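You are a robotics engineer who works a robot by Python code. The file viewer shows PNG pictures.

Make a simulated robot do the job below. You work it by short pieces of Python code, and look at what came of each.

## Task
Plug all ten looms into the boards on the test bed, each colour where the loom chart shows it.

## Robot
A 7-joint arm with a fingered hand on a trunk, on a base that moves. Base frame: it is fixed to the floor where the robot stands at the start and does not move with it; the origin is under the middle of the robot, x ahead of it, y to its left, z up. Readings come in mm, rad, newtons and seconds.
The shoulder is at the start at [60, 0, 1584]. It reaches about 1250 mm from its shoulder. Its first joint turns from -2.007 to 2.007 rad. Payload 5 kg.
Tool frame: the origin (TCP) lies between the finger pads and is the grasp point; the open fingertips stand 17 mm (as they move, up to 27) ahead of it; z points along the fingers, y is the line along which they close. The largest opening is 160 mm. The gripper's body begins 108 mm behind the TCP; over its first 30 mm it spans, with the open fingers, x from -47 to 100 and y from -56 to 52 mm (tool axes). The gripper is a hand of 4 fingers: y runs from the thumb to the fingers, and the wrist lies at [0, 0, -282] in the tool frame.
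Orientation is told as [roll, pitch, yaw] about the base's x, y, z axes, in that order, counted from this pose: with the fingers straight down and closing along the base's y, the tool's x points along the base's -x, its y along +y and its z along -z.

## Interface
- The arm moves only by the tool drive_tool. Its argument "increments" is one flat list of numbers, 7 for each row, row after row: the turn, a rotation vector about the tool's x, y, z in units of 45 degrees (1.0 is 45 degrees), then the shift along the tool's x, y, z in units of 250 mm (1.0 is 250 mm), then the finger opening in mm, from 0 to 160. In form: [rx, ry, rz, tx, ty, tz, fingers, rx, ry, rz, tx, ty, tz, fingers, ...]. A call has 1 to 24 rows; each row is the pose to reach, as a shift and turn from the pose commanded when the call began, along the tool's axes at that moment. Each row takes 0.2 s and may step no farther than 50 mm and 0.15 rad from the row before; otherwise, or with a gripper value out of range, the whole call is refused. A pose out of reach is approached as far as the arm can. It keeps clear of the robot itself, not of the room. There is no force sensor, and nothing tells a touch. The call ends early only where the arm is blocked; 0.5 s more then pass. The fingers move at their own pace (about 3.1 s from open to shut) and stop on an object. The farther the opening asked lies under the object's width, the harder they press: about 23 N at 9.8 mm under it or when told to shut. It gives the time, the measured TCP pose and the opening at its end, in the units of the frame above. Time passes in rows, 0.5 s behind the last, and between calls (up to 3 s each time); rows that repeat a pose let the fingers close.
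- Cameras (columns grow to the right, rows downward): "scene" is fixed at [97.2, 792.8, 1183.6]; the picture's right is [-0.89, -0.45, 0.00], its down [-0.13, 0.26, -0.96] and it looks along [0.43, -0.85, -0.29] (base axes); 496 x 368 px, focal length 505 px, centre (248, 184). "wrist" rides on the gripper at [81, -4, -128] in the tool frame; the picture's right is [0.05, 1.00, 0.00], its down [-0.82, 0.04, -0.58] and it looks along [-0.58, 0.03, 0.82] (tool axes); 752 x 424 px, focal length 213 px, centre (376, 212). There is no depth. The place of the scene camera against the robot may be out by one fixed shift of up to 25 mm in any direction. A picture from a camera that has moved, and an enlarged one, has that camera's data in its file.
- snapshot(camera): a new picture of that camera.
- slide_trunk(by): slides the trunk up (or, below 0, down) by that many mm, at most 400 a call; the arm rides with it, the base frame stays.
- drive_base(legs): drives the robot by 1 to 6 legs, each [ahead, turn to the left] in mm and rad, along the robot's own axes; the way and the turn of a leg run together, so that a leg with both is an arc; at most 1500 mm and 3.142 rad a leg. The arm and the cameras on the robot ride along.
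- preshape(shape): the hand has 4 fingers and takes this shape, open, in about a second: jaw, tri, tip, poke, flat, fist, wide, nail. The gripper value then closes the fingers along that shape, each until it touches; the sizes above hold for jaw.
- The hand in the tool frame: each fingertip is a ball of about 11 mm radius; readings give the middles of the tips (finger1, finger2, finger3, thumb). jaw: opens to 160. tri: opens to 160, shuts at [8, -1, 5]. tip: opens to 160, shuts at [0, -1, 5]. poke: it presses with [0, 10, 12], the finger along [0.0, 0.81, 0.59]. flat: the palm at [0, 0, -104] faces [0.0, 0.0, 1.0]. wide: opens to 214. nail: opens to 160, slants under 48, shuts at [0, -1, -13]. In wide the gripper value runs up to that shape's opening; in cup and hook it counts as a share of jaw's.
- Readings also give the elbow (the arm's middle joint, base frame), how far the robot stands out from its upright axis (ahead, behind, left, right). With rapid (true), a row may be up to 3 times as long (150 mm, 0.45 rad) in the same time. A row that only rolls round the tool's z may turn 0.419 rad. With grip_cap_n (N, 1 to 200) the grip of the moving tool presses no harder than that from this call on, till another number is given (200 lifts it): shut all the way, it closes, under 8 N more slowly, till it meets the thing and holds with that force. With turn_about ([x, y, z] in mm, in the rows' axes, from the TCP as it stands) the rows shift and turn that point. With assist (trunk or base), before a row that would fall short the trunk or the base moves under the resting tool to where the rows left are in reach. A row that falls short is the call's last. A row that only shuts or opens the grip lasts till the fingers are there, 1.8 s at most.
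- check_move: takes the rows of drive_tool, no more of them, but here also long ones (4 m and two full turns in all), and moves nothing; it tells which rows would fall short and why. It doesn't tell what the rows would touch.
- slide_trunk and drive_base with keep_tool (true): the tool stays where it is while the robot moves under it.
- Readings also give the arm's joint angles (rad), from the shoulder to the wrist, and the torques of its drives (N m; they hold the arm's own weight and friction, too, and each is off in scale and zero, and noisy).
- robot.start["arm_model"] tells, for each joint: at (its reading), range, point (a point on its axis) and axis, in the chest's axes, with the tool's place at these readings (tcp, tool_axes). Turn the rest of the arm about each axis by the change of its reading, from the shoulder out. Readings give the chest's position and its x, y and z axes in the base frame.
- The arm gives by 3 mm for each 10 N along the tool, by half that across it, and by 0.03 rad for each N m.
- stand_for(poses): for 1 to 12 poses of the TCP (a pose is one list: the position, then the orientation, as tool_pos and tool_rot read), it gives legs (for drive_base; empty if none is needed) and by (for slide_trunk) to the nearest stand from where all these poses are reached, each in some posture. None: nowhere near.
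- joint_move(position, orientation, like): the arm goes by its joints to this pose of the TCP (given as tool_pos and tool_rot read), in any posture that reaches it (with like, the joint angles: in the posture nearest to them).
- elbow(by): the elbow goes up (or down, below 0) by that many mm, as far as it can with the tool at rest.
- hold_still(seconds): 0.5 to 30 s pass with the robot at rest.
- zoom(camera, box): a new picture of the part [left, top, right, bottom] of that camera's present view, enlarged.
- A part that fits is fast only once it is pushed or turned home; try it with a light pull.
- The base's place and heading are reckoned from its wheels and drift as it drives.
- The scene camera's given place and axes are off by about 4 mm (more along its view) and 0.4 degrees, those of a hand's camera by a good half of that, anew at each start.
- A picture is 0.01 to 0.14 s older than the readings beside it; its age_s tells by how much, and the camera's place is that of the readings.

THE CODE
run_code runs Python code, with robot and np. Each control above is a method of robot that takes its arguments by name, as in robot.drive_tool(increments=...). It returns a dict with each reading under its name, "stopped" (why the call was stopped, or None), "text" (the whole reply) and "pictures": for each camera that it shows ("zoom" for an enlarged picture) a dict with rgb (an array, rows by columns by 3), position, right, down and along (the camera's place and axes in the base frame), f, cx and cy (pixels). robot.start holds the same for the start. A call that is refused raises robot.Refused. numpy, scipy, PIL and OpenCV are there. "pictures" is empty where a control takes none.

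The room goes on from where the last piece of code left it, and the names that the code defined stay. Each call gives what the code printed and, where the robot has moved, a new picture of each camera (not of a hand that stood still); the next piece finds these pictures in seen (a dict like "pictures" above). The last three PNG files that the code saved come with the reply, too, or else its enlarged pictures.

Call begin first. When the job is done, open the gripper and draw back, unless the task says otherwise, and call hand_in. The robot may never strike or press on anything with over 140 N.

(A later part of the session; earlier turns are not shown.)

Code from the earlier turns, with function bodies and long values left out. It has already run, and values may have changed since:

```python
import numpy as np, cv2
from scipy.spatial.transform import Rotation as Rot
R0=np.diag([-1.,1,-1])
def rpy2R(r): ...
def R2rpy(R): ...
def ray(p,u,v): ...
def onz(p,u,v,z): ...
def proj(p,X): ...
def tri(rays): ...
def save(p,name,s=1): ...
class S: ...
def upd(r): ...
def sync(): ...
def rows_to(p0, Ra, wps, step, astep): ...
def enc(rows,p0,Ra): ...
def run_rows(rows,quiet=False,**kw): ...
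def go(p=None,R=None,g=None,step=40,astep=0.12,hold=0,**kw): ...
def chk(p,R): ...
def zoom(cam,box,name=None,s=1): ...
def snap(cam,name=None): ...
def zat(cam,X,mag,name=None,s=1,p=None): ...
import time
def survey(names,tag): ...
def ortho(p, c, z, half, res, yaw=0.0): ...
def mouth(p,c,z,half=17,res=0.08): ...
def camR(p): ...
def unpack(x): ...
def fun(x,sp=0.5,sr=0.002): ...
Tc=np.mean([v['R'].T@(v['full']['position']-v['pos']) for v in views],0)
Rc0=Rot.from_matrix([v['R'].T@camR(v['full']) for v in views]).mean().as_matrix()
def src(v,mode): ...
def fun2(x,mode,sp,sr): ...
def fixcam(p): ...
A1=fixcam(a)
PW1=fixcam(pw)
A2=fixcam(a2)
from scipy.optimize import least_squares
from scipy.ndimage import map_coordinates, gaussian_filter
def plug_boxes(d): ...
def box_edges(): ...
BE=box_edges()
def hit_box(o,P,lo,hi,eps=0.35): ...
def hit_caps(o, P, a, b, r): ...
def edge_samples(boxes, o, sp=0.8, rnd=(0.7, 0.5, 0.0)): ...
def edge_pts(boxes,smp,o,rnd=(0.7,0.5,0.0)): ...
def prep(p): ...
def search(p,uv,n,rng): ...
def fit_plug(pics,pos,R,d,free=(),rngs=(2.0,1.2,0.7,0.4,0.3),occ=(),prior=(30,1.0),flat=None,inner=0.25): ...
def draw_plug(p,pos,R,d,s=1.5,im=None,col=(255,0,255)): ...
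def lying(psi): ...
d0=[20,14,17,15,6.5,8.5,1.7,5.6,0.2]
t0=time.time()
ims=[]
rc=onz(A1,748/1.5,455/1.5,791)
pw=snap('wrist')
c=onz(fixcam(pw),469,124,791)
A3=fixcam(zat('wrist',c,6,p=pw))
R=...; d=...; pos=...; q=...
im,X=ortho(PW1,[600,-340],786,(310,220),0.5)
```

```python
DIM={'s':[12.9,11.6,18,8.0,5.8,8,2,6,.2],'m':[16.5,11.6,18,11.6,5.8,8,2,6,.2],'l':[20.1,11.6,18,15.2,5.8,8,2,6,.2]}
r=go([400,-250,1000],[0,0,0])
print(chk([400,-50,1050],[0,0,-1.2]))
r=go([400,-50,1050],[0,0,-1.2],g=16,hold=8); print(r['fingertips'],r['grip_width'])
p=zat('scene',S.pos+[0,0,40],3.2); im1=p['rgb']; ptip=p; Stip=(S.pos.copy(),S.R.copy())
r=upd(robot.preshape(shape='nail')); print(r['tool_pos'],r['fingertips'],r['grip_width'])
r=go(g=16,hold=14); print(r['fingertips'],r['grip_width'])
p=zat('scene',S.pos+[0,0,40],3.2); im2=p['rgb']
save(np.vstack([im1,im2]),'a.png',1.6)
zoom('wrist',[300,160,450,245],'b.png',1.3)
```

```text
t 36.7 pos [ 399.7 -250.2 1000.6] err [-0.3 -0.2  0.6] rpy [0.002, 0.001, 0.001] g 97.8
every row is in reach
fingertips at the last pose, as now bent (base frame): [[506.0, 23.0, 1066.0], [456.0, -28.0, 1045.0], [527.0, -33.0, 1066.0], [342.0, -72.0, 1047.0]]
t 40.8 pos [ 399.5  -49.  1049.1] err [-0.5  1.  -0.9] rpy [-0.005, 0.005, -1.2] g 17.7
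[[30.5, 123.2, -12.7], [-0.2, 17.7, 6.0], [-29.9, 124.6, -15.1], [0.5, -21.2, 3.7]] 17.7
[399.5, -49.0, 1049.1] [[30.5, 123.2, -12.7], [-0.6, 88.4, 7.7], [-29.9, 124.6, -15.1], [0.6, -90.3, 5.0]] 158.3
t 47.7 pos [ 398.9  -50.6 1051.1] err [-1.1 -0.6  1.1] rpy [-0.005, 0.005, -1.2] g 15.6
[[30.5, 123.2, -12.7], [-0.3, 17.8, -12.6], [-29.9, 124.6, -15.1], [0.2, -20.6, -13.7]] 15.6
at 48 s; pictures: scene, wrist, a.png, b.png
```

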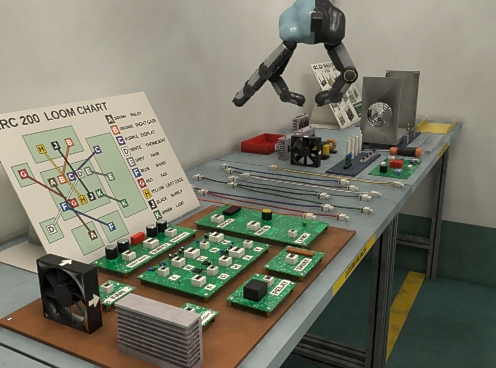

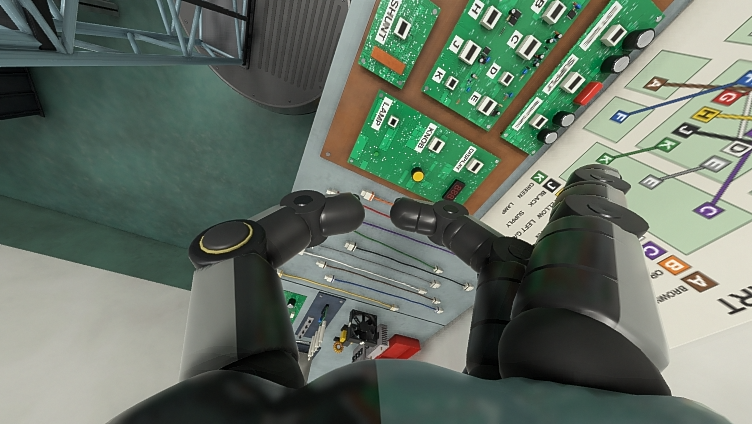

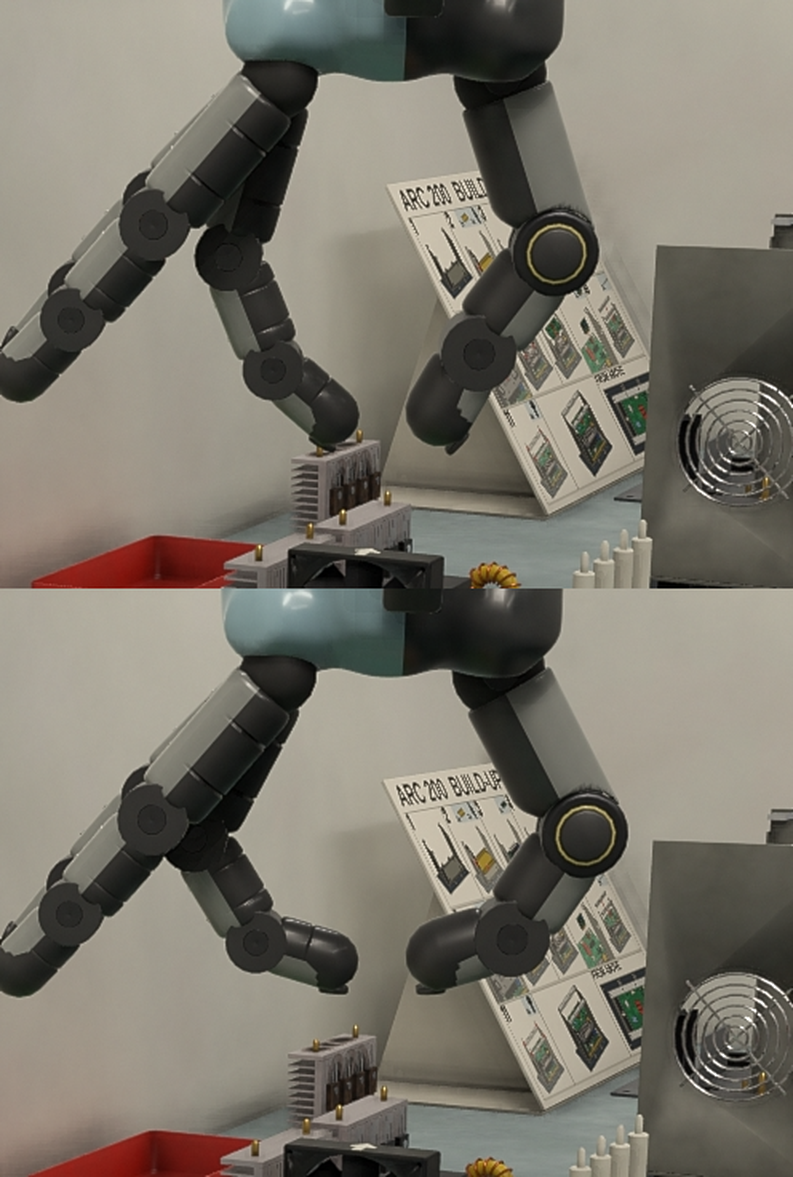

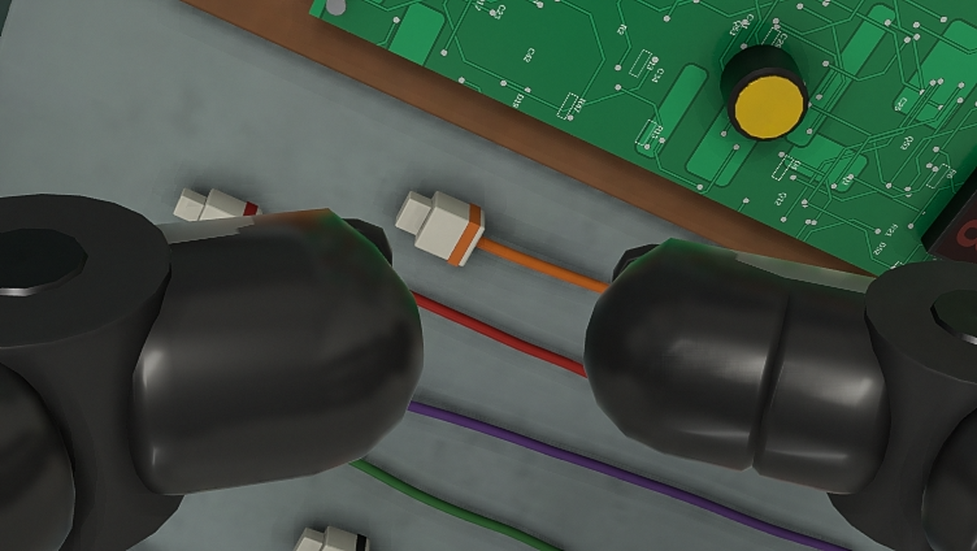

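```python
def ontool(p,u,v,pose,x=0):
    o,d=ray(p,u,v); pos,R=pose; o=R.T@(o-pos); d=R.T@d; return o+d*(x-o[0])/d[0]
pts={'f2tip':(331,416,0),'thtip':(435,418,0),'f2dip':(275,372,11),'f2pip':(229,257,11),'thdip':(478,354,11),'thpip':(557,256,13),'thnail':(452,454,0),'f2nail':(335,449,0),'f2base':(283,90,0),'thbase':(500,90,0),'f1pip':(153,224,41),'f1dip':(72,318,41),'f1tip':(8,372,30),'palm':(400,78,0),'thouter':(599,256,0)}
Q={k:ontool(ptip,u/1.6,v/1.6,Stip,x) for k,(u,v,x) in pts.items()}
off=(Q['f2tip']+Q['thtip'])/2-np.array([0,-1.75,4.85]); print(off)
for k in Q: print(k,Q[k]-off*[0,1,1])
r=upd(robot.preshape(shape='tip')); r=go(g=30,hold=12); print(r['fingertips'],r['grip_width'])
p=zat('scene',S.pos+[0,0,-5],6,'a.png',2)
```

```text
[ 0.    4.93 -3.2 ]
f2tip [ 0.   16.    4.69]
thtip [  0.   -19.5    5.01]
f2dip [ 11.    35.29 -11.66]
f2pip [ 11.    51.38 -49.91]
thdip [ 11.   -32.58 -18.25]
thpip [ 13.   -57.   -50.86]
thnail [  0.   -25.75  17.34]
f2nail [ 0.   14.35 16.07]
f2base [   0.     34.58 -103.65]
thbase [   0.    -36.87 -103.51]
f1pip [ 41.    74.96 -62.92]
f1dip [ 41.   101.44 -32.65]
f1tip [ 30.   124.14 -13.39]
palm [   0.     -3.96 -107.41]
thouter [  0.   -71.98 -49.79]
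t 53.8 pos [ 398.9  -50.6 1051.1] err [-1.1 -0.6  1.1] rpy [-0.005, 0.005, -1.2] g 30.0
[[29.7, 121.7, -11.7], [-0.8, 24.7, 6.8], [-29.9, 124.6, -15.1], [-0.7, -27.7, 4.1]] 30.0
at 54 s; pictures: scene, wrist, a.png
```

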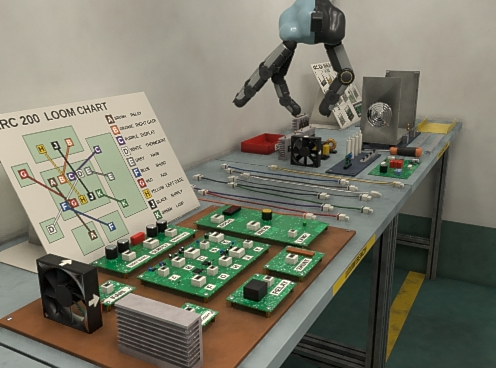

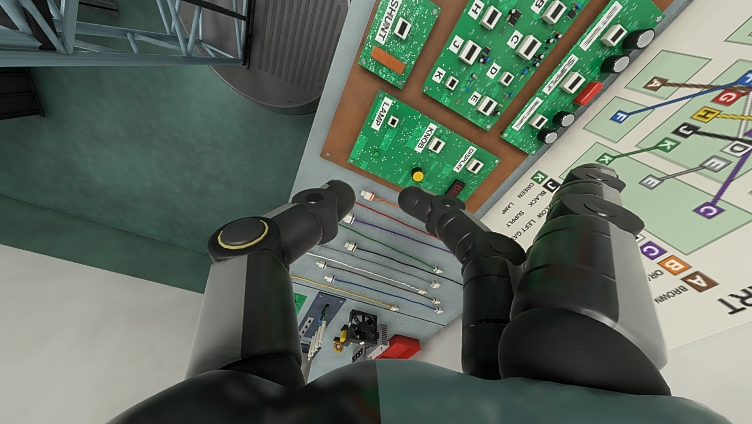

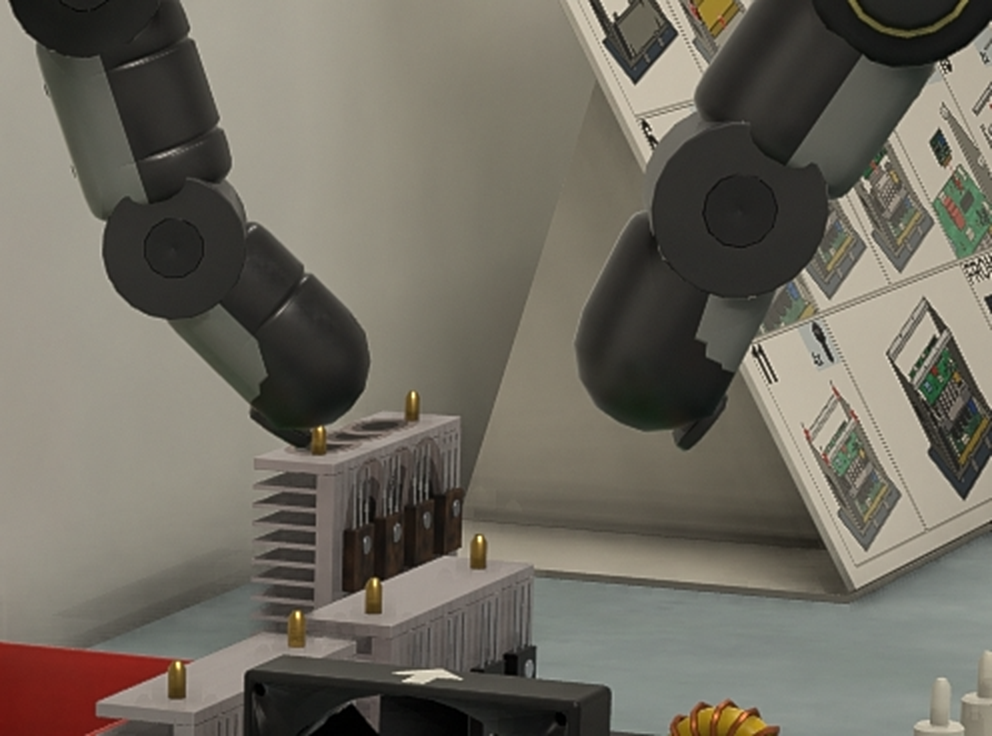

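```python
open('/workdir/runs/start0/h5.py','w').write('''
def cmdcam(p):
    q=dict(p); q['position']=S.cp+S.cR@TCAM; q['right'],q['down'],q['along']=(S.cR@RCAM).T
    return q
def wview():
    return cmdcam(dict(rgb=np.zeros((424,752,3),np.uint8),f=212.8,cx=376.,cy=212.))
def wz(X,mag=6,name=None,s=1.3):
    u,v=proj(wview(),X);w=376/mag;h=212/mag
    u=min(max(u,w),752-w);v=min(max(v,h),424-h)
    return cmdcam(zoom('wrist',[u-w,v-h,u+w,v+h],name,s))
def fingers_occ(g=None):
    g=S.g if g is None else g
    a=g/2+10; out=[]
    for c in [((0,a-1.5,6),(0,a+17,-11),10.6),((0,a+17,-11),(0,a+33,-50),13),((0,-a-2.5,4.5),(0,-a-15,-18),12.2),((0,-a-15,-18),(0,-a-38,-51),15)]:
        out.append((S.cp+S.cR@np.array(c[0]),S.cp+S.cR@np.array(c[1]),c[2]+0.5))
    return out
def Rz(a): return Rot.from_rotvec([0,0,a]).as_matrix()
def Ry(a): return Rot.from_rotvec([0,a,0]).as_matrix()
def Rx(a): return Rot.from_rotvec([a,0,0]).as_matrix()
def handR(psi,tilt=0.0,roll=0.0):
    # tool x (camera side) along heading psi; tilt>0: fingers point toward the camera side (camera goes up); roll>0 lifts the idle fingers
    return Rz(psi-np.pi)@R0@Rx(-roll)@Ry(tilt)
PIN=np.array([0,-1.5,5.0])
def at(pin,R): return np.array(pin,float)-R@PIN
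def pinpos(): return S.cp+S.cR@PIN
def flatp(z,sz=0.3): return lambda p,R:np.r_[(p[2]-z)/sz,R[2,1]/0.01,R[2,2]/0.03]
def psi_of(R): return np.arctan2(R[1,2],R[0,2])
def crop(im,p,X,s,w,h):
    u,v=(proj(p,X)*s).astype(int);H,W=im.shape[:2]
    u=min(max(0,u-w//2),max(0,W-w));v=min(max(0,v-h//2),max(0,H-h)); return im[v:v+h,u:u+w]
def best_fit(pics,starts,d,**kw):
    res=[fit_plug(pics,p,R,d,**kw) for p,R in starts]
    return max(res,key=lambda r:r[3])
''')
exec(open('/workdir/runs/start0/h5.py').read())
TCAM=Tc+Rc0@np.array([-1.5,-1.6,2.6]); RCAM=Rc0@Rot.from_rotvec([0.0003,0.004,-0.0018]).as_matrix()
print(TCAM, R2rpy(handR(np.pi,0.3)), handR(np.pi,0.3)[:,2], handR(np.pi,0,0.1)[:,1])
r=go([450,-400,1000],[0,0,0])
Rh=handR(np.pi,0.0)
r=go(at([458,-488,840],Rh),Rh,g=26,hold=3)
p=wz([455,-488,786],4,'a.png')
```

```text
[  80.79   -5.66 -124.48] [0.  0.3 0. ] [-0.3   0.   -0.96] [0.  1.  0.1]
t 56.4 pos [ 448.9 -400.  1001.3] err [-1.1  0.   1.3] rpy [0.008, 0.002, 0.0] g 30.0
t 58.1 pos [ 459.3 -485.7  844.4] err [ 1.3  0.8 -0.6] rpy [0.005, 0.005, -0.003] g 27.8
at 58 s; pictures: scene, wrist, a.png
```

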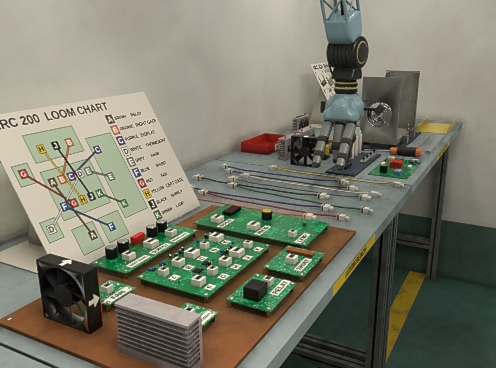

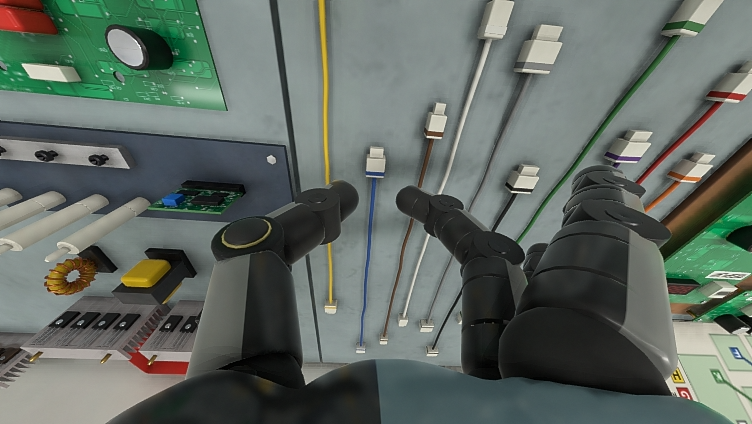

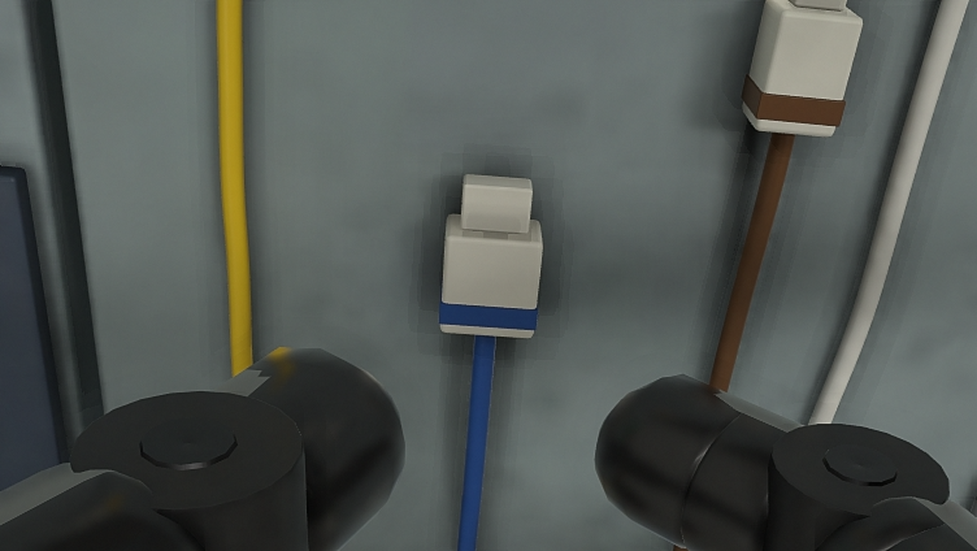

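```python
def draw_balls(im,p,s,tips=None):
    tips=np.array(S.r['fingertips']) if tips is None else tips
    for c,rr in ((tips[1],10.3),(tips[3],12)):
        C=S.cp+S.cR@c; v=C-p['position']; v/=np.linalg.norm(v); a=np.cross(v,[0.3,0.5,0.8]);a/=np.linalg.norm(a);b=np.cross(v,a)
        for t in np.linspace(0,6.28,60):
            u,w=proj(p,C+rr*(a*np.cos(t)+b*np.sin(t)))*s; cv2.circle(im,(int(u),int(w)),1,(0,255,255),-1)
    return im
c=onz(p,492/1.3,238/1.3,791.6)
pos,R,d,q=fit_plug([p],[c[0],c[1],785.8],lying(np.pi),DIM['m'],flat=flatp(785.8,3),rngs=(2.5,1.5,1,0.6,0.4,0.3))
print(pos,np.degrees(psi_of(R)),q)
save(draw_balls(draw_plug(p,pos,R,d,1.5),p,1.5),'a.png'); print(S.r['fingertips'])
```

```text
[ 446.43 -487.48  785.34] 178.91853693930398 0.9176405715517311
[[30.2, 124.7, -14.7], [-0.3, 24.2, 5.8], [-30.5, 124.3, -14.9], [-0.3, -26.0, 4.1]]
at 58 s; pictures: a.png
```

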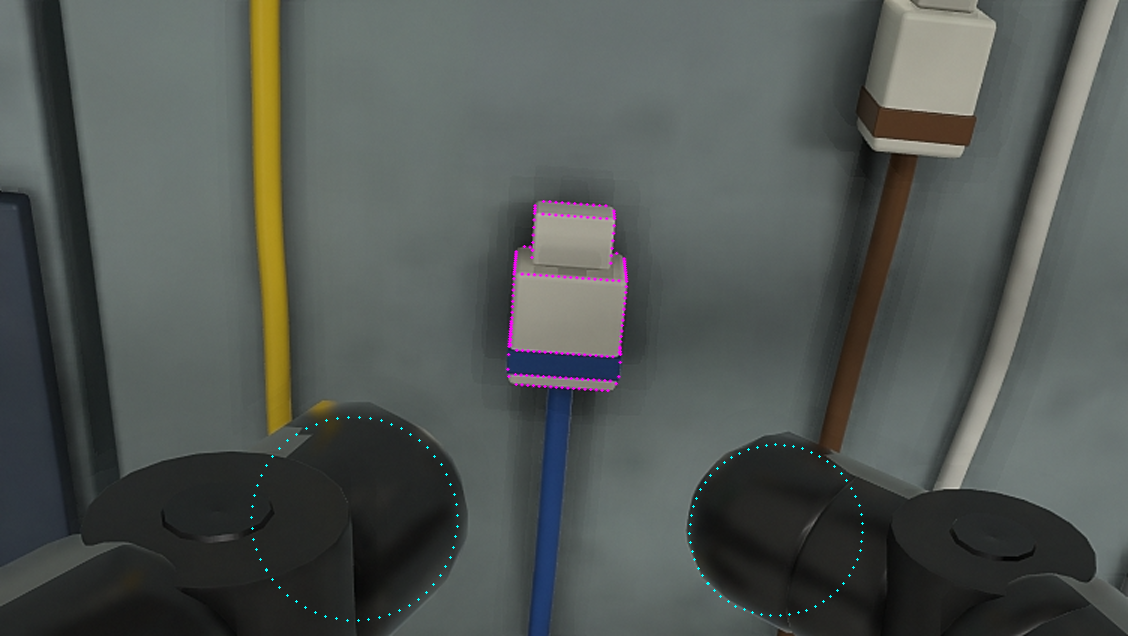

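```python
PIN=np.array([0,0,5.0])
PL=(pos,R); pin=pos-10*R[:,2]; Rh=handR(psi_of(R),0)
go(at([pin[0],pin[1],805],Rh),Rh,g=24,step=15)
for zz in [797,794,792.5,791,789.5,788]:
    r=go(at([pin[0],pin[1],zz],Rh),Rh,step=4,quiet=True)
    p=wz(pos,6)
    pos,R,d,q=fit_plug([p],pos,R,DIM['m'],flat=flatp(785.8,30),rngs=(1.5,1,0.6,0.4,0.3),occ=fingers_occ())
    print(zz,'err',S.pos-S.cp,'plug',pos,round(q,2),'tips',r['fingertips'][1],r['fingertips'][3],r['joint torques'])
save(draw_balls(draw_plug(p,pos,R,d,1.5),p,1.5),'a.png')
zat('scene',pos+[5,0,10],6,'b.png',2)
```

```text
t 59.2 pos [ 456.6 -486.6  810.5] err [0.17 1.06 0.5 ] rpy [-0.001, -0.001, -0.022] g 24.0
797 err [1.17 0.06 1.6 ] plug [ 445.7  -486.71  785.73] 0.94 tips [-0.9, 23.1, 7.3] [0.2, -24.3, 3.7] [0.69, -44.88, -5.09, -1.15, -0.39, -0.38, 0.68]
794 err [0.07 0.86 0.4 ] plug [ 446.29 -487.62  786.02] 0.95 tips [-0.9, 23.1, 7.3] [0.2, -24.3, 3.7] [0.26, -44.34, -5.31, -1.74, -0.36, -0.35, 0.63]
792.5 err [0.57 1.56 0.3 ] plug [ 446.96 -487.25  785.16] 0.96 tips [0.0, 22.1, 4.8] [0.2, -24.3, 3.7] [0.13, -43.08, -4.48, -0.95, -0.55, -0.46, 0.72]
791 err [0.57 1.16 1.8 ] plug [ 446.92 -486.95  783.71] 0.95 tips [0.1, 23.2, 6.4] [0.2, -24.3, 3.7] [0.74, -41.99, -4.13, -1.35, -0.38, -0.07, 0.65]
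789.5 err [0.67 1.16 3.3 ] plug [ 446.87 -486.82  782.14] 0.96 tips [0.1, 23.2, 6.4] [0.2, -24.3, 3.7] [-0.51, -39.15, -2.19, -1.68, -0.22, -0.22, 0.68]
788 err [0.67 1.16 4.8 ] plug [ 446.89 -486.81  780.65] 0.96 tips [0.1, 23.2, 6.4] [0.2, -24.3, 3.7] [1.0, -36.79, -3.08, -1.42, -0.28, -0.12, 0.7]
at 62 s; pictures: scene, wrist, a.png, b.png
```

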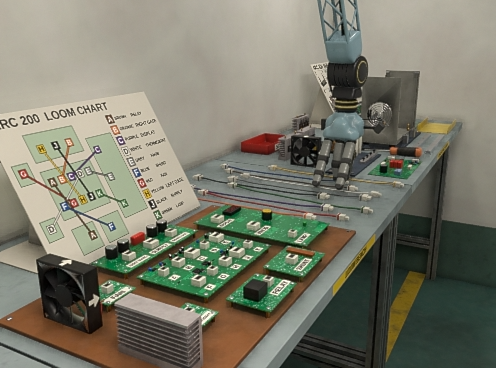

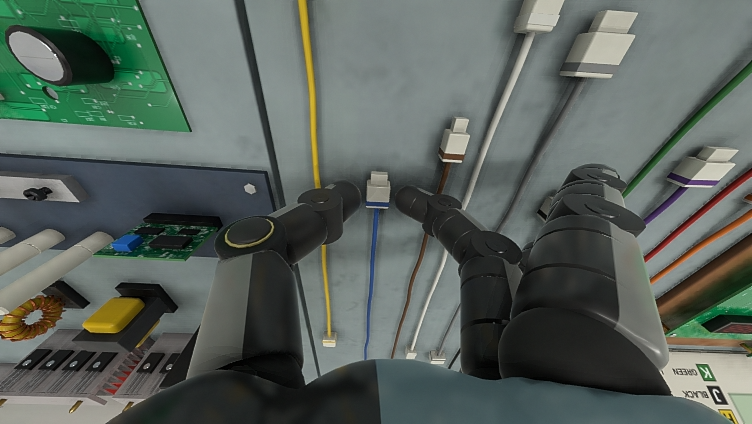

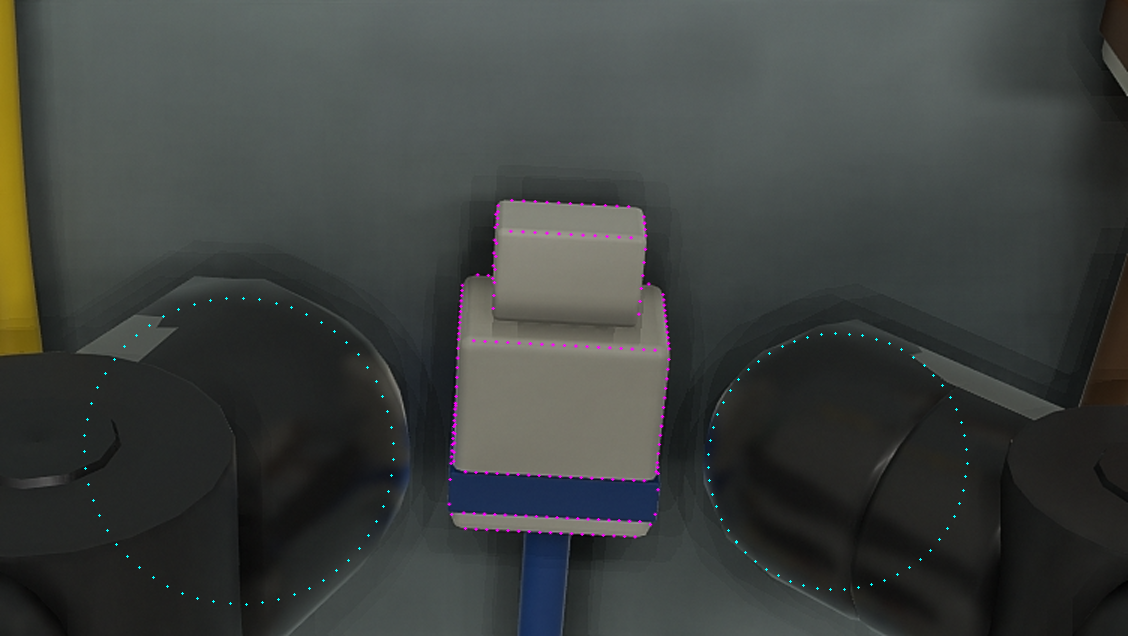

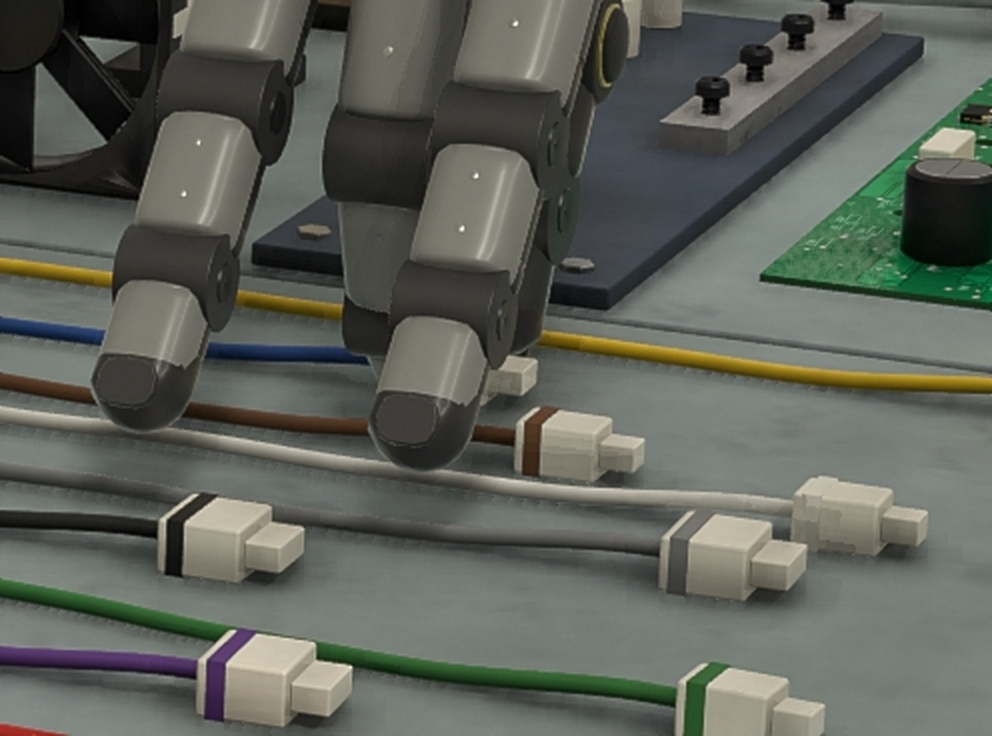

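```python
def inhand(pos,R):
    q=S.cR.T@(pos-S.cp); Rr=S.cR.T@R
    pinp=Rr.T@(PIN-q)
    return 'pinch in plug %s nose dir(tool) %s pivot %.1f width dir %s'%(pinp,Rr[:,2],np.degrees(np.arctan2(Rr[2,2],Rr[0,2])),Rr[:,1])
def track(pos,R,d,rngs=(2.5,1.5,1,0.6,0.4,0.3),**kw):
    global LASTP
    p=wz(pos,6); LASTP=p
    return fit_plug([p],pos,R,d,rngs=rngs,occ=fingers_occ(),**kw)
def totool(pos,R): return S.cR.T@(pos-S.cp),S.cR.T@R
def fromtool(T): return S.cp+S.cR@T[0],S.cR@T[1]
r=go(at([pin[0],pin[1]+0.5,792.5],Rh),Rh,step=4)
pos=pos+[0,0,4.5]
r=go(g=0,hold=4,grip_cap_n=8); 
pos,R,d,q=track(pos,R,DIM['m']); print(inhand(pos,R),q,r['fingertips'][1],r['fingertips'][3]); T=totool(pos,R)
r=go(S.cp+[0,0,30],step=6)
pos,R,d,q=track(*fromtool(T),DIM['m']); print(inhand(pos,R),q,r['fingertips'][1],r['fingertips'][3]); T=totool(pos,R)
save(draw_balls(draw_plug(LASTP,pos,R,d,1.5),LASTP,1.5),'a.png')
zat('scene',pos+[60,0,0],3,'b.png',2)
```

```text
t 63.1 pos [ 457.4 -485.8  798. ] err [0.97 1.36 0.5 ] rpy [-0.004, 0.002, -0.023] g 23.4
t 64.6 pos [ 456.4 -487.6  799. ] err [-0.03 -0.44  1.5 ] rpy [-0.002, 0.0, -0.021] g 13.9
pinch in plug [  6.94   1.24 -10.22] nose dir(tool) [ 1.   -0.01  0.  ] pivot 0.1 width dir [ 0.01  1.   -0.04] 0.9438589368467906 [0.0, 15.0, 5.9] [0.3, -19.9, 4.4]
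t 66.0 pos [ 455.9 -486.2  827.4] err [-0.53  0.96 -0.1 ] rpy [0.0, 0.0, -0.021] g 13.2
pinch in plug [  7.07   1.06 -10.21] nose dir(tool) [ 1.   -0.01 -0.01] pivot -0.4 width dir [ 0.01  1.   -0.04] 0.8849391996855817 [0.0, 15.0, 5.9] [0.0, -18.1, 4.3]
at 66 s; pictures: scene, wrist, a.png, b.png
```

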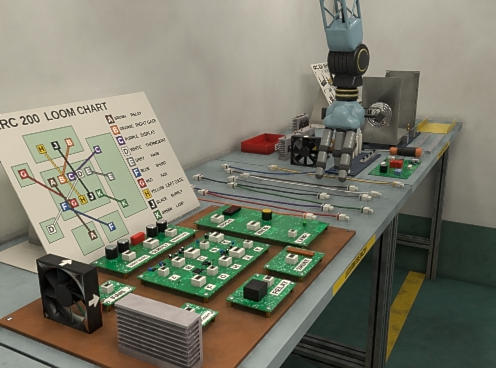

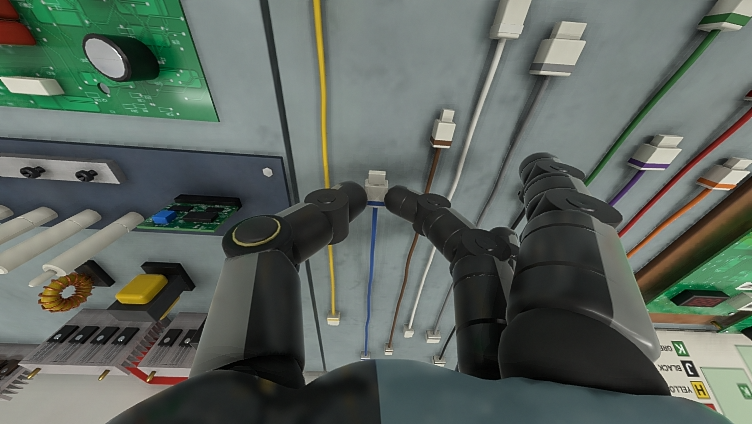

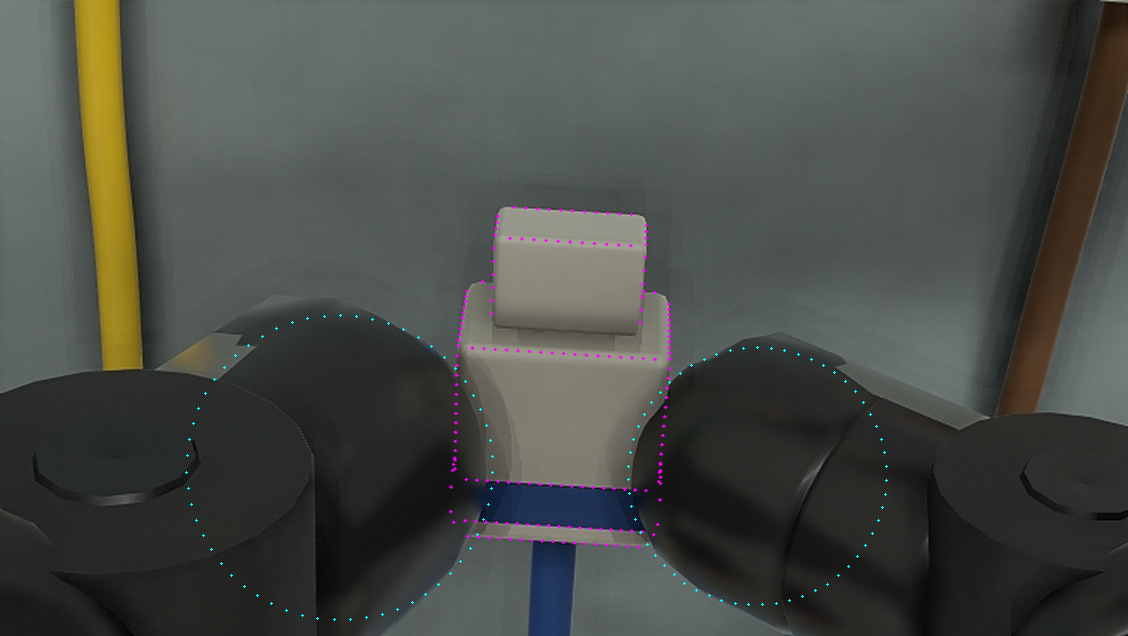

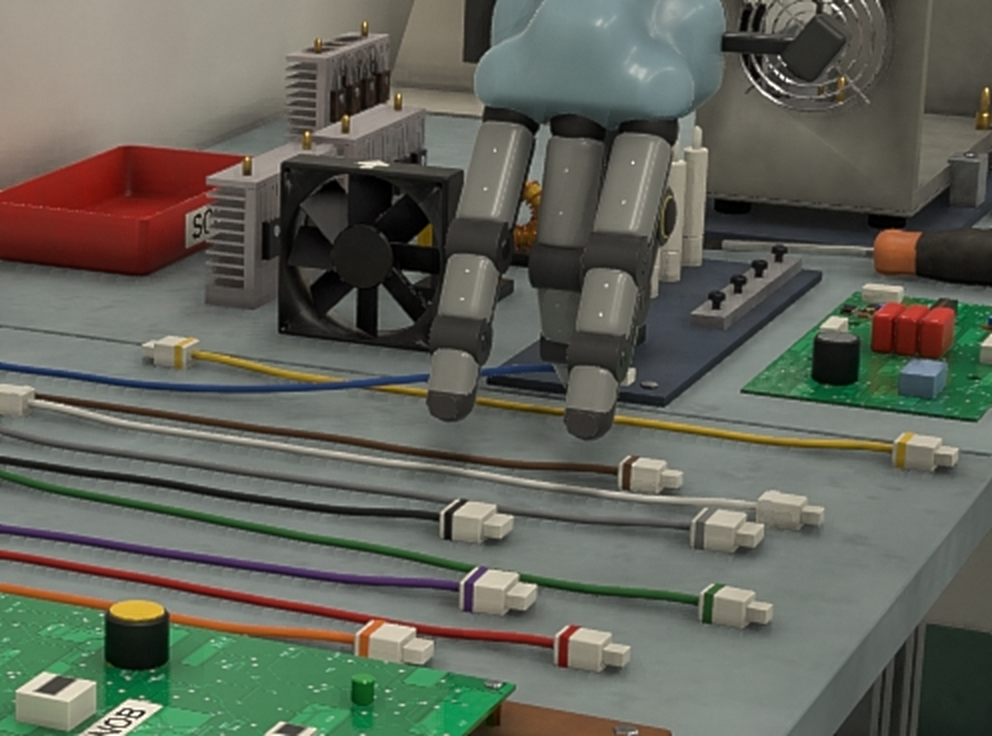

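```python
print(S.r['fingertips'])
pp=pinpos()
Rh2=handR(np.pi,-0.35)
r=go(at([pp[0]+20,pp[1],pp[2]+50],Rh2),Rh2,step=15,astep=0.06,hold=2)
pos,R,d,q=track(*fromtool(T),DIM['m']); print(inhand(pos,R),q,r['fingertips']); T=totool(pos,R)
zat('scene',pos+[120,0,0],2.5,'b.png',2)
```

```text
[[30.6, 100.8, 1.7], [0.0, 15.0, 5.9], [-29.9, 101.4, 1.9], [0.0, -18.1, 4.3]]
t 67.9 pos [ 474.  -486.9  877. ] err [-0.72  0.26 -0.2 ] rpy [0.005, -0.352, -0.005] g 13.1
pinch in plug [  7.5    0.94 -10.18] nose dir(tool) [ 1.   -0.01 -0.  ] pivot -0.3 width dir [ 0.01  1.   -0.06] 0.7550813112112531 [[29.8, 99.5, 2.6], [0.0, 15.0, 5.9], [-30.8, 98.7, 3.1], [0.0, -18.1, 4.3]]
at 68 s; pictures: scene, wrist, b.png
```

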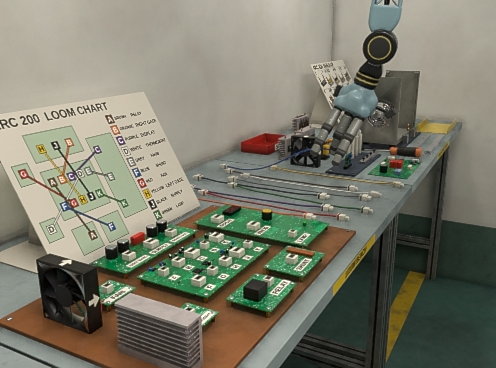

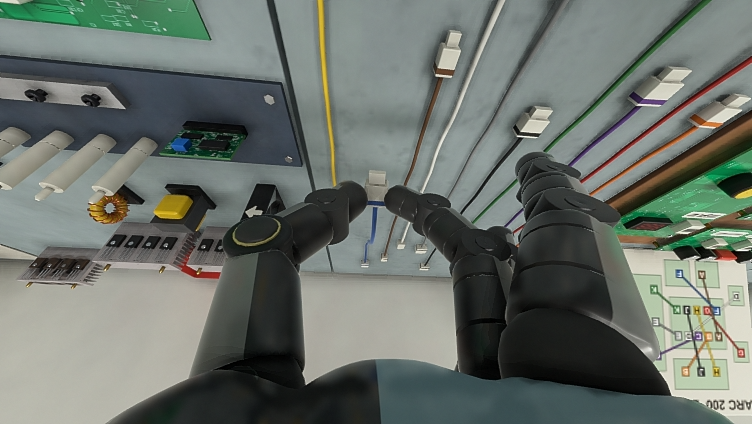

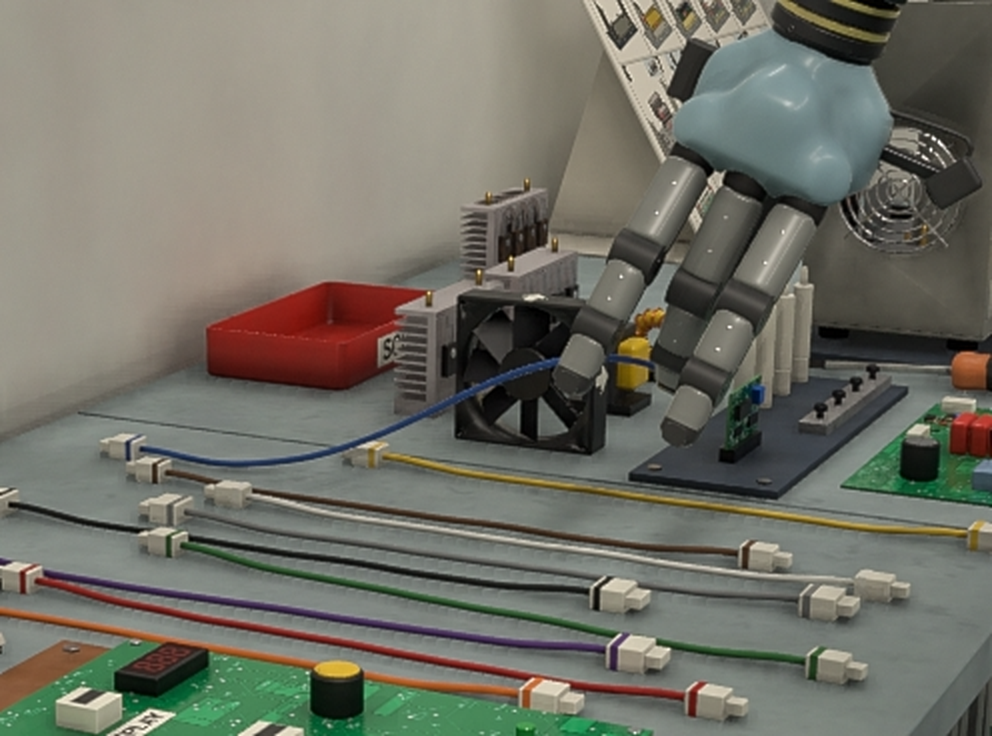

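```python
r=go(at([pin[0],pin[1],802],Rh),Rh,step=15,astep=0.06,hold=2)
def rep(tag):
    global T,pos,R,q
    pos,R,d_,q=track(*fromtool(T),d); T=totool(pos,R)
    f=np.array(S.r['fingertips']); print(tag,'t',S.r['time'],'g',S.g,inhand(pos,R),'q %.2f'%q,'idle',f[0],'tips',f[1][1:],f[3][1:])
rep('back')
upd(robot.hold_still(seconds=5)); rep('wait5')
go(g=10,hold=8,quiet=True); rep('g10')
go(g=12,hold=8,quiet=True); rep('g12')
go(g=8,hold=8,quiet=True,grip_cap_n=3); rep('g8 cap3')
```

```text
t 69.7 pos [ 455.6 -486.3  806.2] err [-0.83  1.36 -0.8 ] rpy [0.005, 0.005, -0.017] g 13.1
back t 69.7 g 13.1 pinch in plug [  7.22   0.95 -10.35] nose dir(tool) [ 1.   -0.01 -0.01] pivot -0.8 width dir [ 0.01  1.   -0.05] q 0.92 idle [29.8 99.5  2.6] tips [15.   5.9] [-18.1   4.3]
wait5 t 74.7 g 13.1 pinch in plug [  7.26   0.95 -10.33] nose dir(tool) [ 1.   -0.01 -0.01] pivot -0.7 width dir [ 0.01  1.   -0.05] q 0.93 idle [29.8 99.5  2.6] tips [15.   5.9] [-18.1   4.3]
g10 t 77.0 g 11.5 pinch in plug [  8.23   0.44 -10.28] nose dir(tool) [ 1.   -0.   -0.01] pivot -0.8 width dir [0. 1. 0.] q 0.93 idle [ 30.1 101.2   1.4] tips [16.   6.5] [-18.1   4.3]
g12 t 79.3 g 12.1 pinch in plug [  9.     0.03 -10.17] nose dir(tool) [ 1.   -0.   -0.03] pivot -1.8 width dir [0.   1.   0.03] q 0.95 idle [30.2 99.9  2.2] tips [17.   6.4] [-20.1   4. ]
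g8 cap3 t 81.6 g 10.8 pinch in plug [  8.52   1.06 -10.28] nose dir(tool) [ 1.   -0.01 -0.04] pivot -2.2 width dir [ 0.    1.   -0.05] q 0.94 idle [ 30.1 111.   -3.1] tips [16.3  7.1] [-20.1   4. ]
at 82 s; pictures: scene, wrist, 161_zoom.png, 163_zoom.png, 165_zoom.png
```

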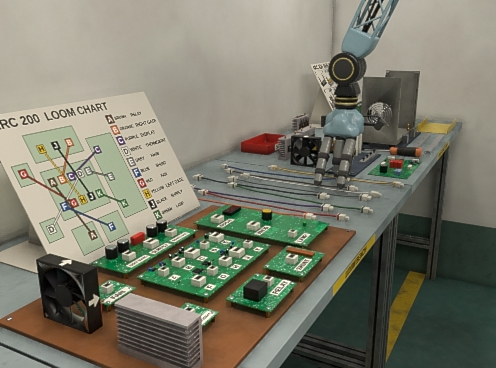

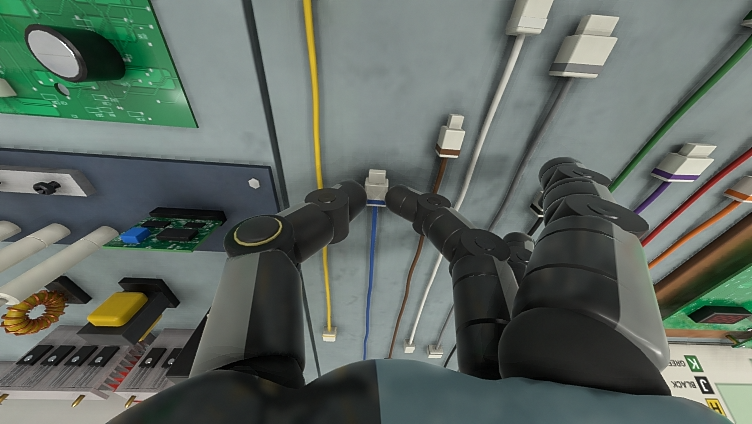

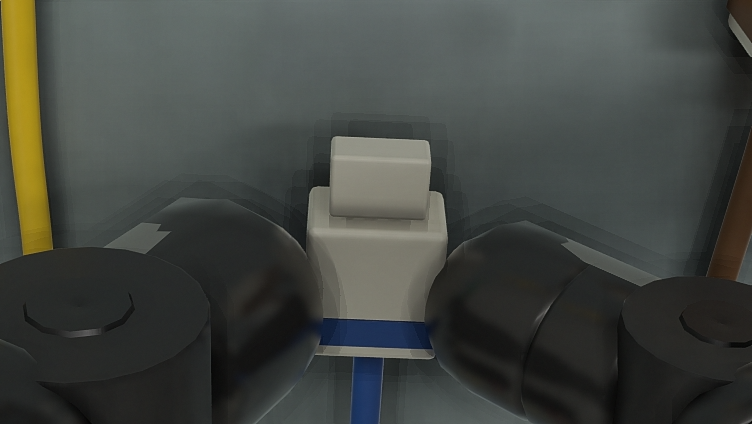

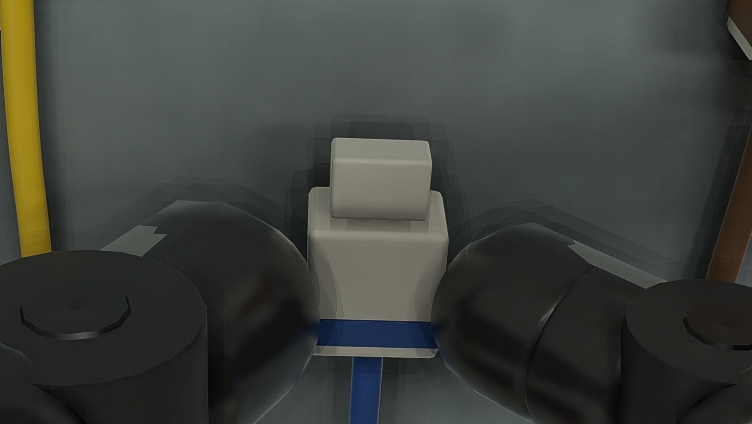

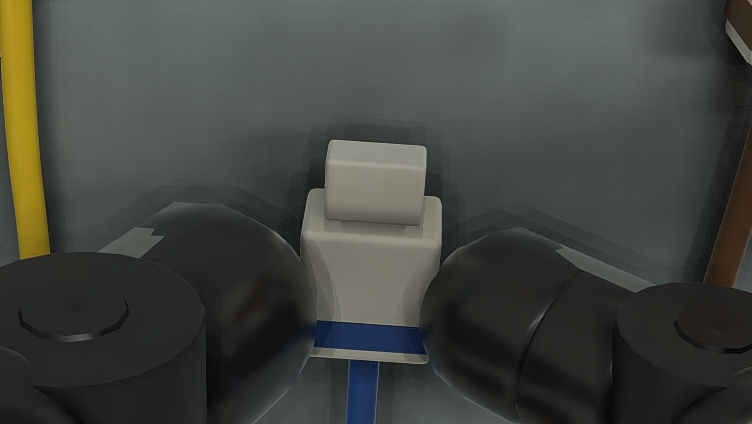

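```python
r=go(at([pin[0],pin[1],794.5],Rh),Rh,step=4)
r=go(g=25,hold=5)
pos,R,d,q=fit_plug([wz(pos,6)],[pos[0],pos[1],785.8],lying(psi_of(R)),d,flat=flatp(785.8,30),occ=fingers_occ()); print(pos,q,r['fingertips'])
pin=pos-10*R[:,2]; ps=psi_of(R)
for tilt,roll in [(0,0),(0,0.07),(0,-0.05),(0.3,0),(0.5,0.05)]:
    Rh=handR(ps,tilt,roll)
    go(at([pin[0],pin[1],802],S.cR),step=5,quiet=True)
    go(at([pin[0],pin[1],802],Rh),Rh,step=5,astep=0.08,quiet=True)
    r=go(at([pin[0],pin[1],790.5],Rh),Rh,step=3,quiet=True)
    p=wz(pos,6)
    p2,R2,d,q=fit_plug([p],pos+[0,0,-2.5],R,d,flat=flatp(785.8,30),rngs=(2.5,1.5,1,0.6,0.4,0.3),occ=fingers_occ())
    print(tilt,roll,inhand(p2,R2),round(q,2),r['fingertips'][1],r['fingertips'][3])
go(at([pin[0],pin[1],805],S.cR),step=5,quiet=True)
save(draw_plug(p,p2,R2,d),'a.png')
```

```text
t 82.5 pos [ 456.2 -487.   799.5] err [-0.23  0.66  0.  ] rpy [0.005, 0.005, -0.015] g 10.9
t 84.8 pos [ 456.2 -487.3  799.3] err [-0.23  0.36 -0.2 ] rpy [0.005, 0.005, -0.017] g 24.7
[ 445.91 -487.88  785.97] 0.9426971240323865 [[30.0, 123.6, -13.2], [-0.7, 23.1, 6.0], [-30.3, 121.8, -12.0], [0.1, -27.0, 4.3]]
0 0 pinch in plug [  7.21  -1.42 -10.35] nose dir(tool) [ 1. -0. -0.] pivot -0.1 width dir [ 0.  1. -0.] 0.95 [-0.7, 23.1, 6.0] [-0.7, -24.5, 3.7]
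0 0.07 pinch in plug [ 8.49 -1.95 -9.89] nose dir(tool) [ 1.   -0.    0.01] pivot 0.3 width dir [0.   1.   0.07] 0.93 [-1.0, 23.3, 7.1] [0.0, -23.0, 3.8]
0 -0.05 pinch in plug [  7.38   0.77 -10.38] nose dir(tool) [ 1. -0. -0.] pivot -0.0 width dir [ 0.    1.   -0.05] 0.94 [-0.3, 22.4, 5.0] [-0.3, -24.9, 5.0]
0.3 0 pinch in plug [ 8.62 -0.15 -9.73] nose dir(tool) [ 0.95 -0.    0.31] pivot 17.9 width dir [ 0.  1. -0.] 0.81 [0.2, 22.9, 5.2] [0.3, -24.7, 4.4]
0.5 0.05 pinch in plug [  9.19  -1.92 -10.69] nose dir(tool) [0.9  0.   0.43] pivot 25.6 width dir [-0.02  1.    0.03] 0.75 [-0.5, 23.1, 6.4] [-0.2, -23.8, 4.0]
at 103 s; pictures: scene, wrist, a.png
```

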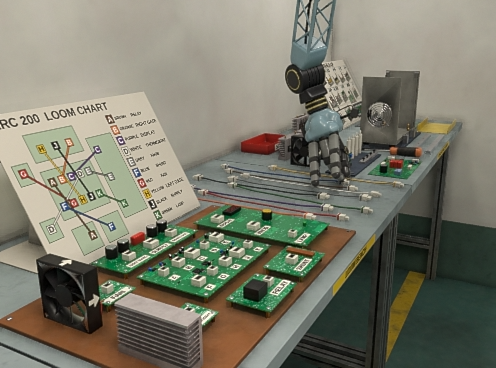

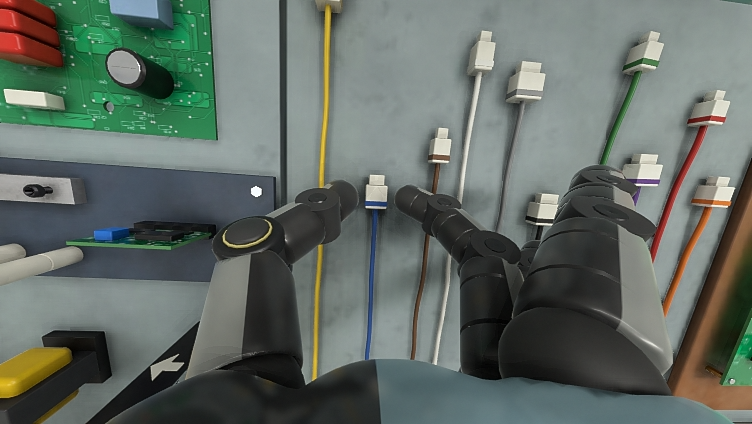

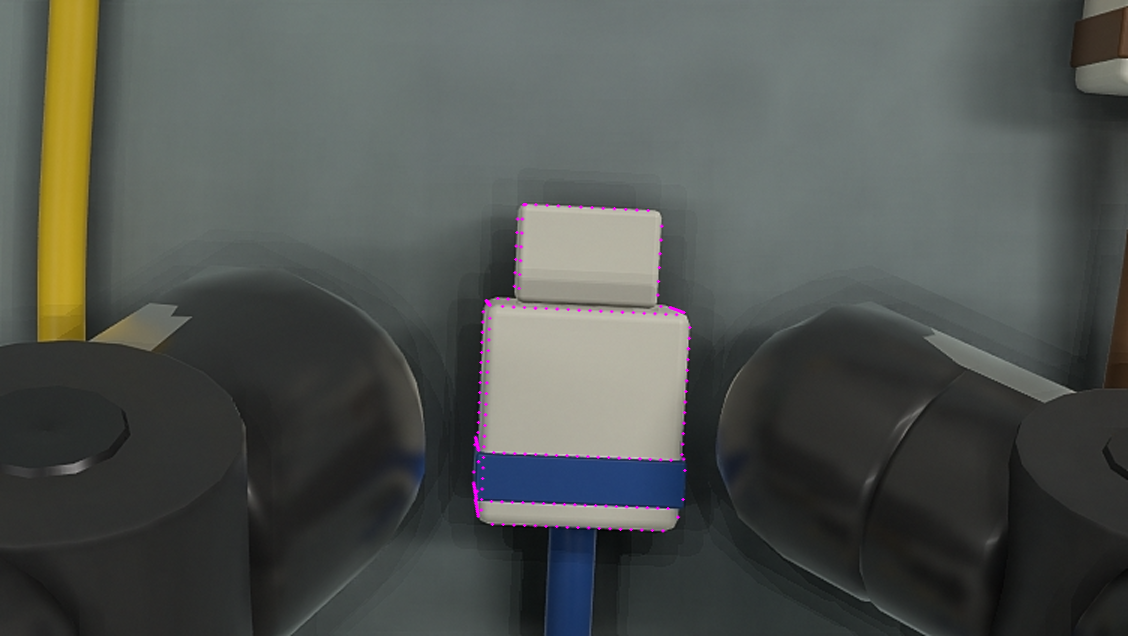

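```python
Rh=handR(ps,0,-0.02)
go(at([pin[0],pin[1],805],Rh),Rh,step=5,astep=0.08,quiet=True)
pos,R,d,q=fit_plug([wz(pos,6)],pos,R,d,flat=flatp(785.8,30),occ=fingers_occ()); print(pos,q)
pin=pos-11*R[:,2]+[0,0,6.4]
go(at(pin,Rh),Rh,step=4,quiet=True)
go(g=0,hold=5,grip_cap_n=10,quiet=True); T=totool(pos,R); rep('closed')
go(at(pin+[0,0,30],Rh),Rh,step=6,quiet=True); rep('lift')
Rh=handR(ps,-0.78,0.12)
print(chk(at(pin+[10,0,30],Rh),Rh))
go(at(pin+[10,0,30],Rh),Rh,step=6,astep=0.08); rep('tilt')
def lowpts():
    P_,R_=fromtool(T); w,t,L,wn,tn,Ln=d[:6]
    nose=np.array([P_+R_@[a*tn/2,b*wn/2,Ln] for a in(-1,1) for b in(-1,1)]); body=np.array([P_+R_@[a*t/2,b*w/2,0] for a in(-1,1) for b in(-1,1)])
    tips=S.cp+np.array(S.r['fingertips'])@S.cR.T
    return nose,body,tips
nose,body,tips=lowpts(); print(nose[:,2],body[:,2],tips[:,2]-[11,12,11,13])
zat('scene',pos+[60,0,20],3,'b.png',2)
```

```text
[ 444.99 -488.14  786.6 ] 0.9558103710384652
closed t 108.1 g 14.1 pinch in plug [  7.13  -0.04 -10.33] nose dir(tool) [ 1.   -0.   -0.06] pivot -3.6 width dir [-0.    1.   -0.06] q 0.89 idle [ 29.9 103.    1. ] tips [15.7  5. ] [-18.4   3.7]
lift t 110.0 g 14.1 pinch in plug [  7.15  -0.02 -10.34] nose dir(tool) [ 1.   -0.   -0.07] pivot -4.1 width dir [-0.    1.   -0.06] q 0.81 idle [30.  95.   5.1] tips [15.7  5. ] [-18.4   3.7]
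every row is in reach
fingertips at the last pose, as now bent (base frame): [[445.0, -390.0, 811.0], [465.0, -472.0, 825.0], [484.0, -397.0, 856.0], [463.0, -505.0, 822.0]]
t 114.1 pos [ 461.5 -486.3  826.7] err [-0.95  2.36  0.8 ] rpy [0.156, -0.84, -0.122] g 14.0
tilt t 114.1 g 14.0 pinch in plug [ 8.01  0.11 -9.87] nose dir(tool) [ 1.   -0.   -0.08] pivot -4.5 width dir [-0.    1.   -0.07] q 0.67 idle [30.  95.   5.1] tips [15.7  5. ] [-18.4   3.7]
[801.74 803.73 806.08 808.07] [804.28 807.11 812.96 815.79] [801.73 812.33 844.19 808.37]
at 114 s; pictures: scene, wrist, b.png
```

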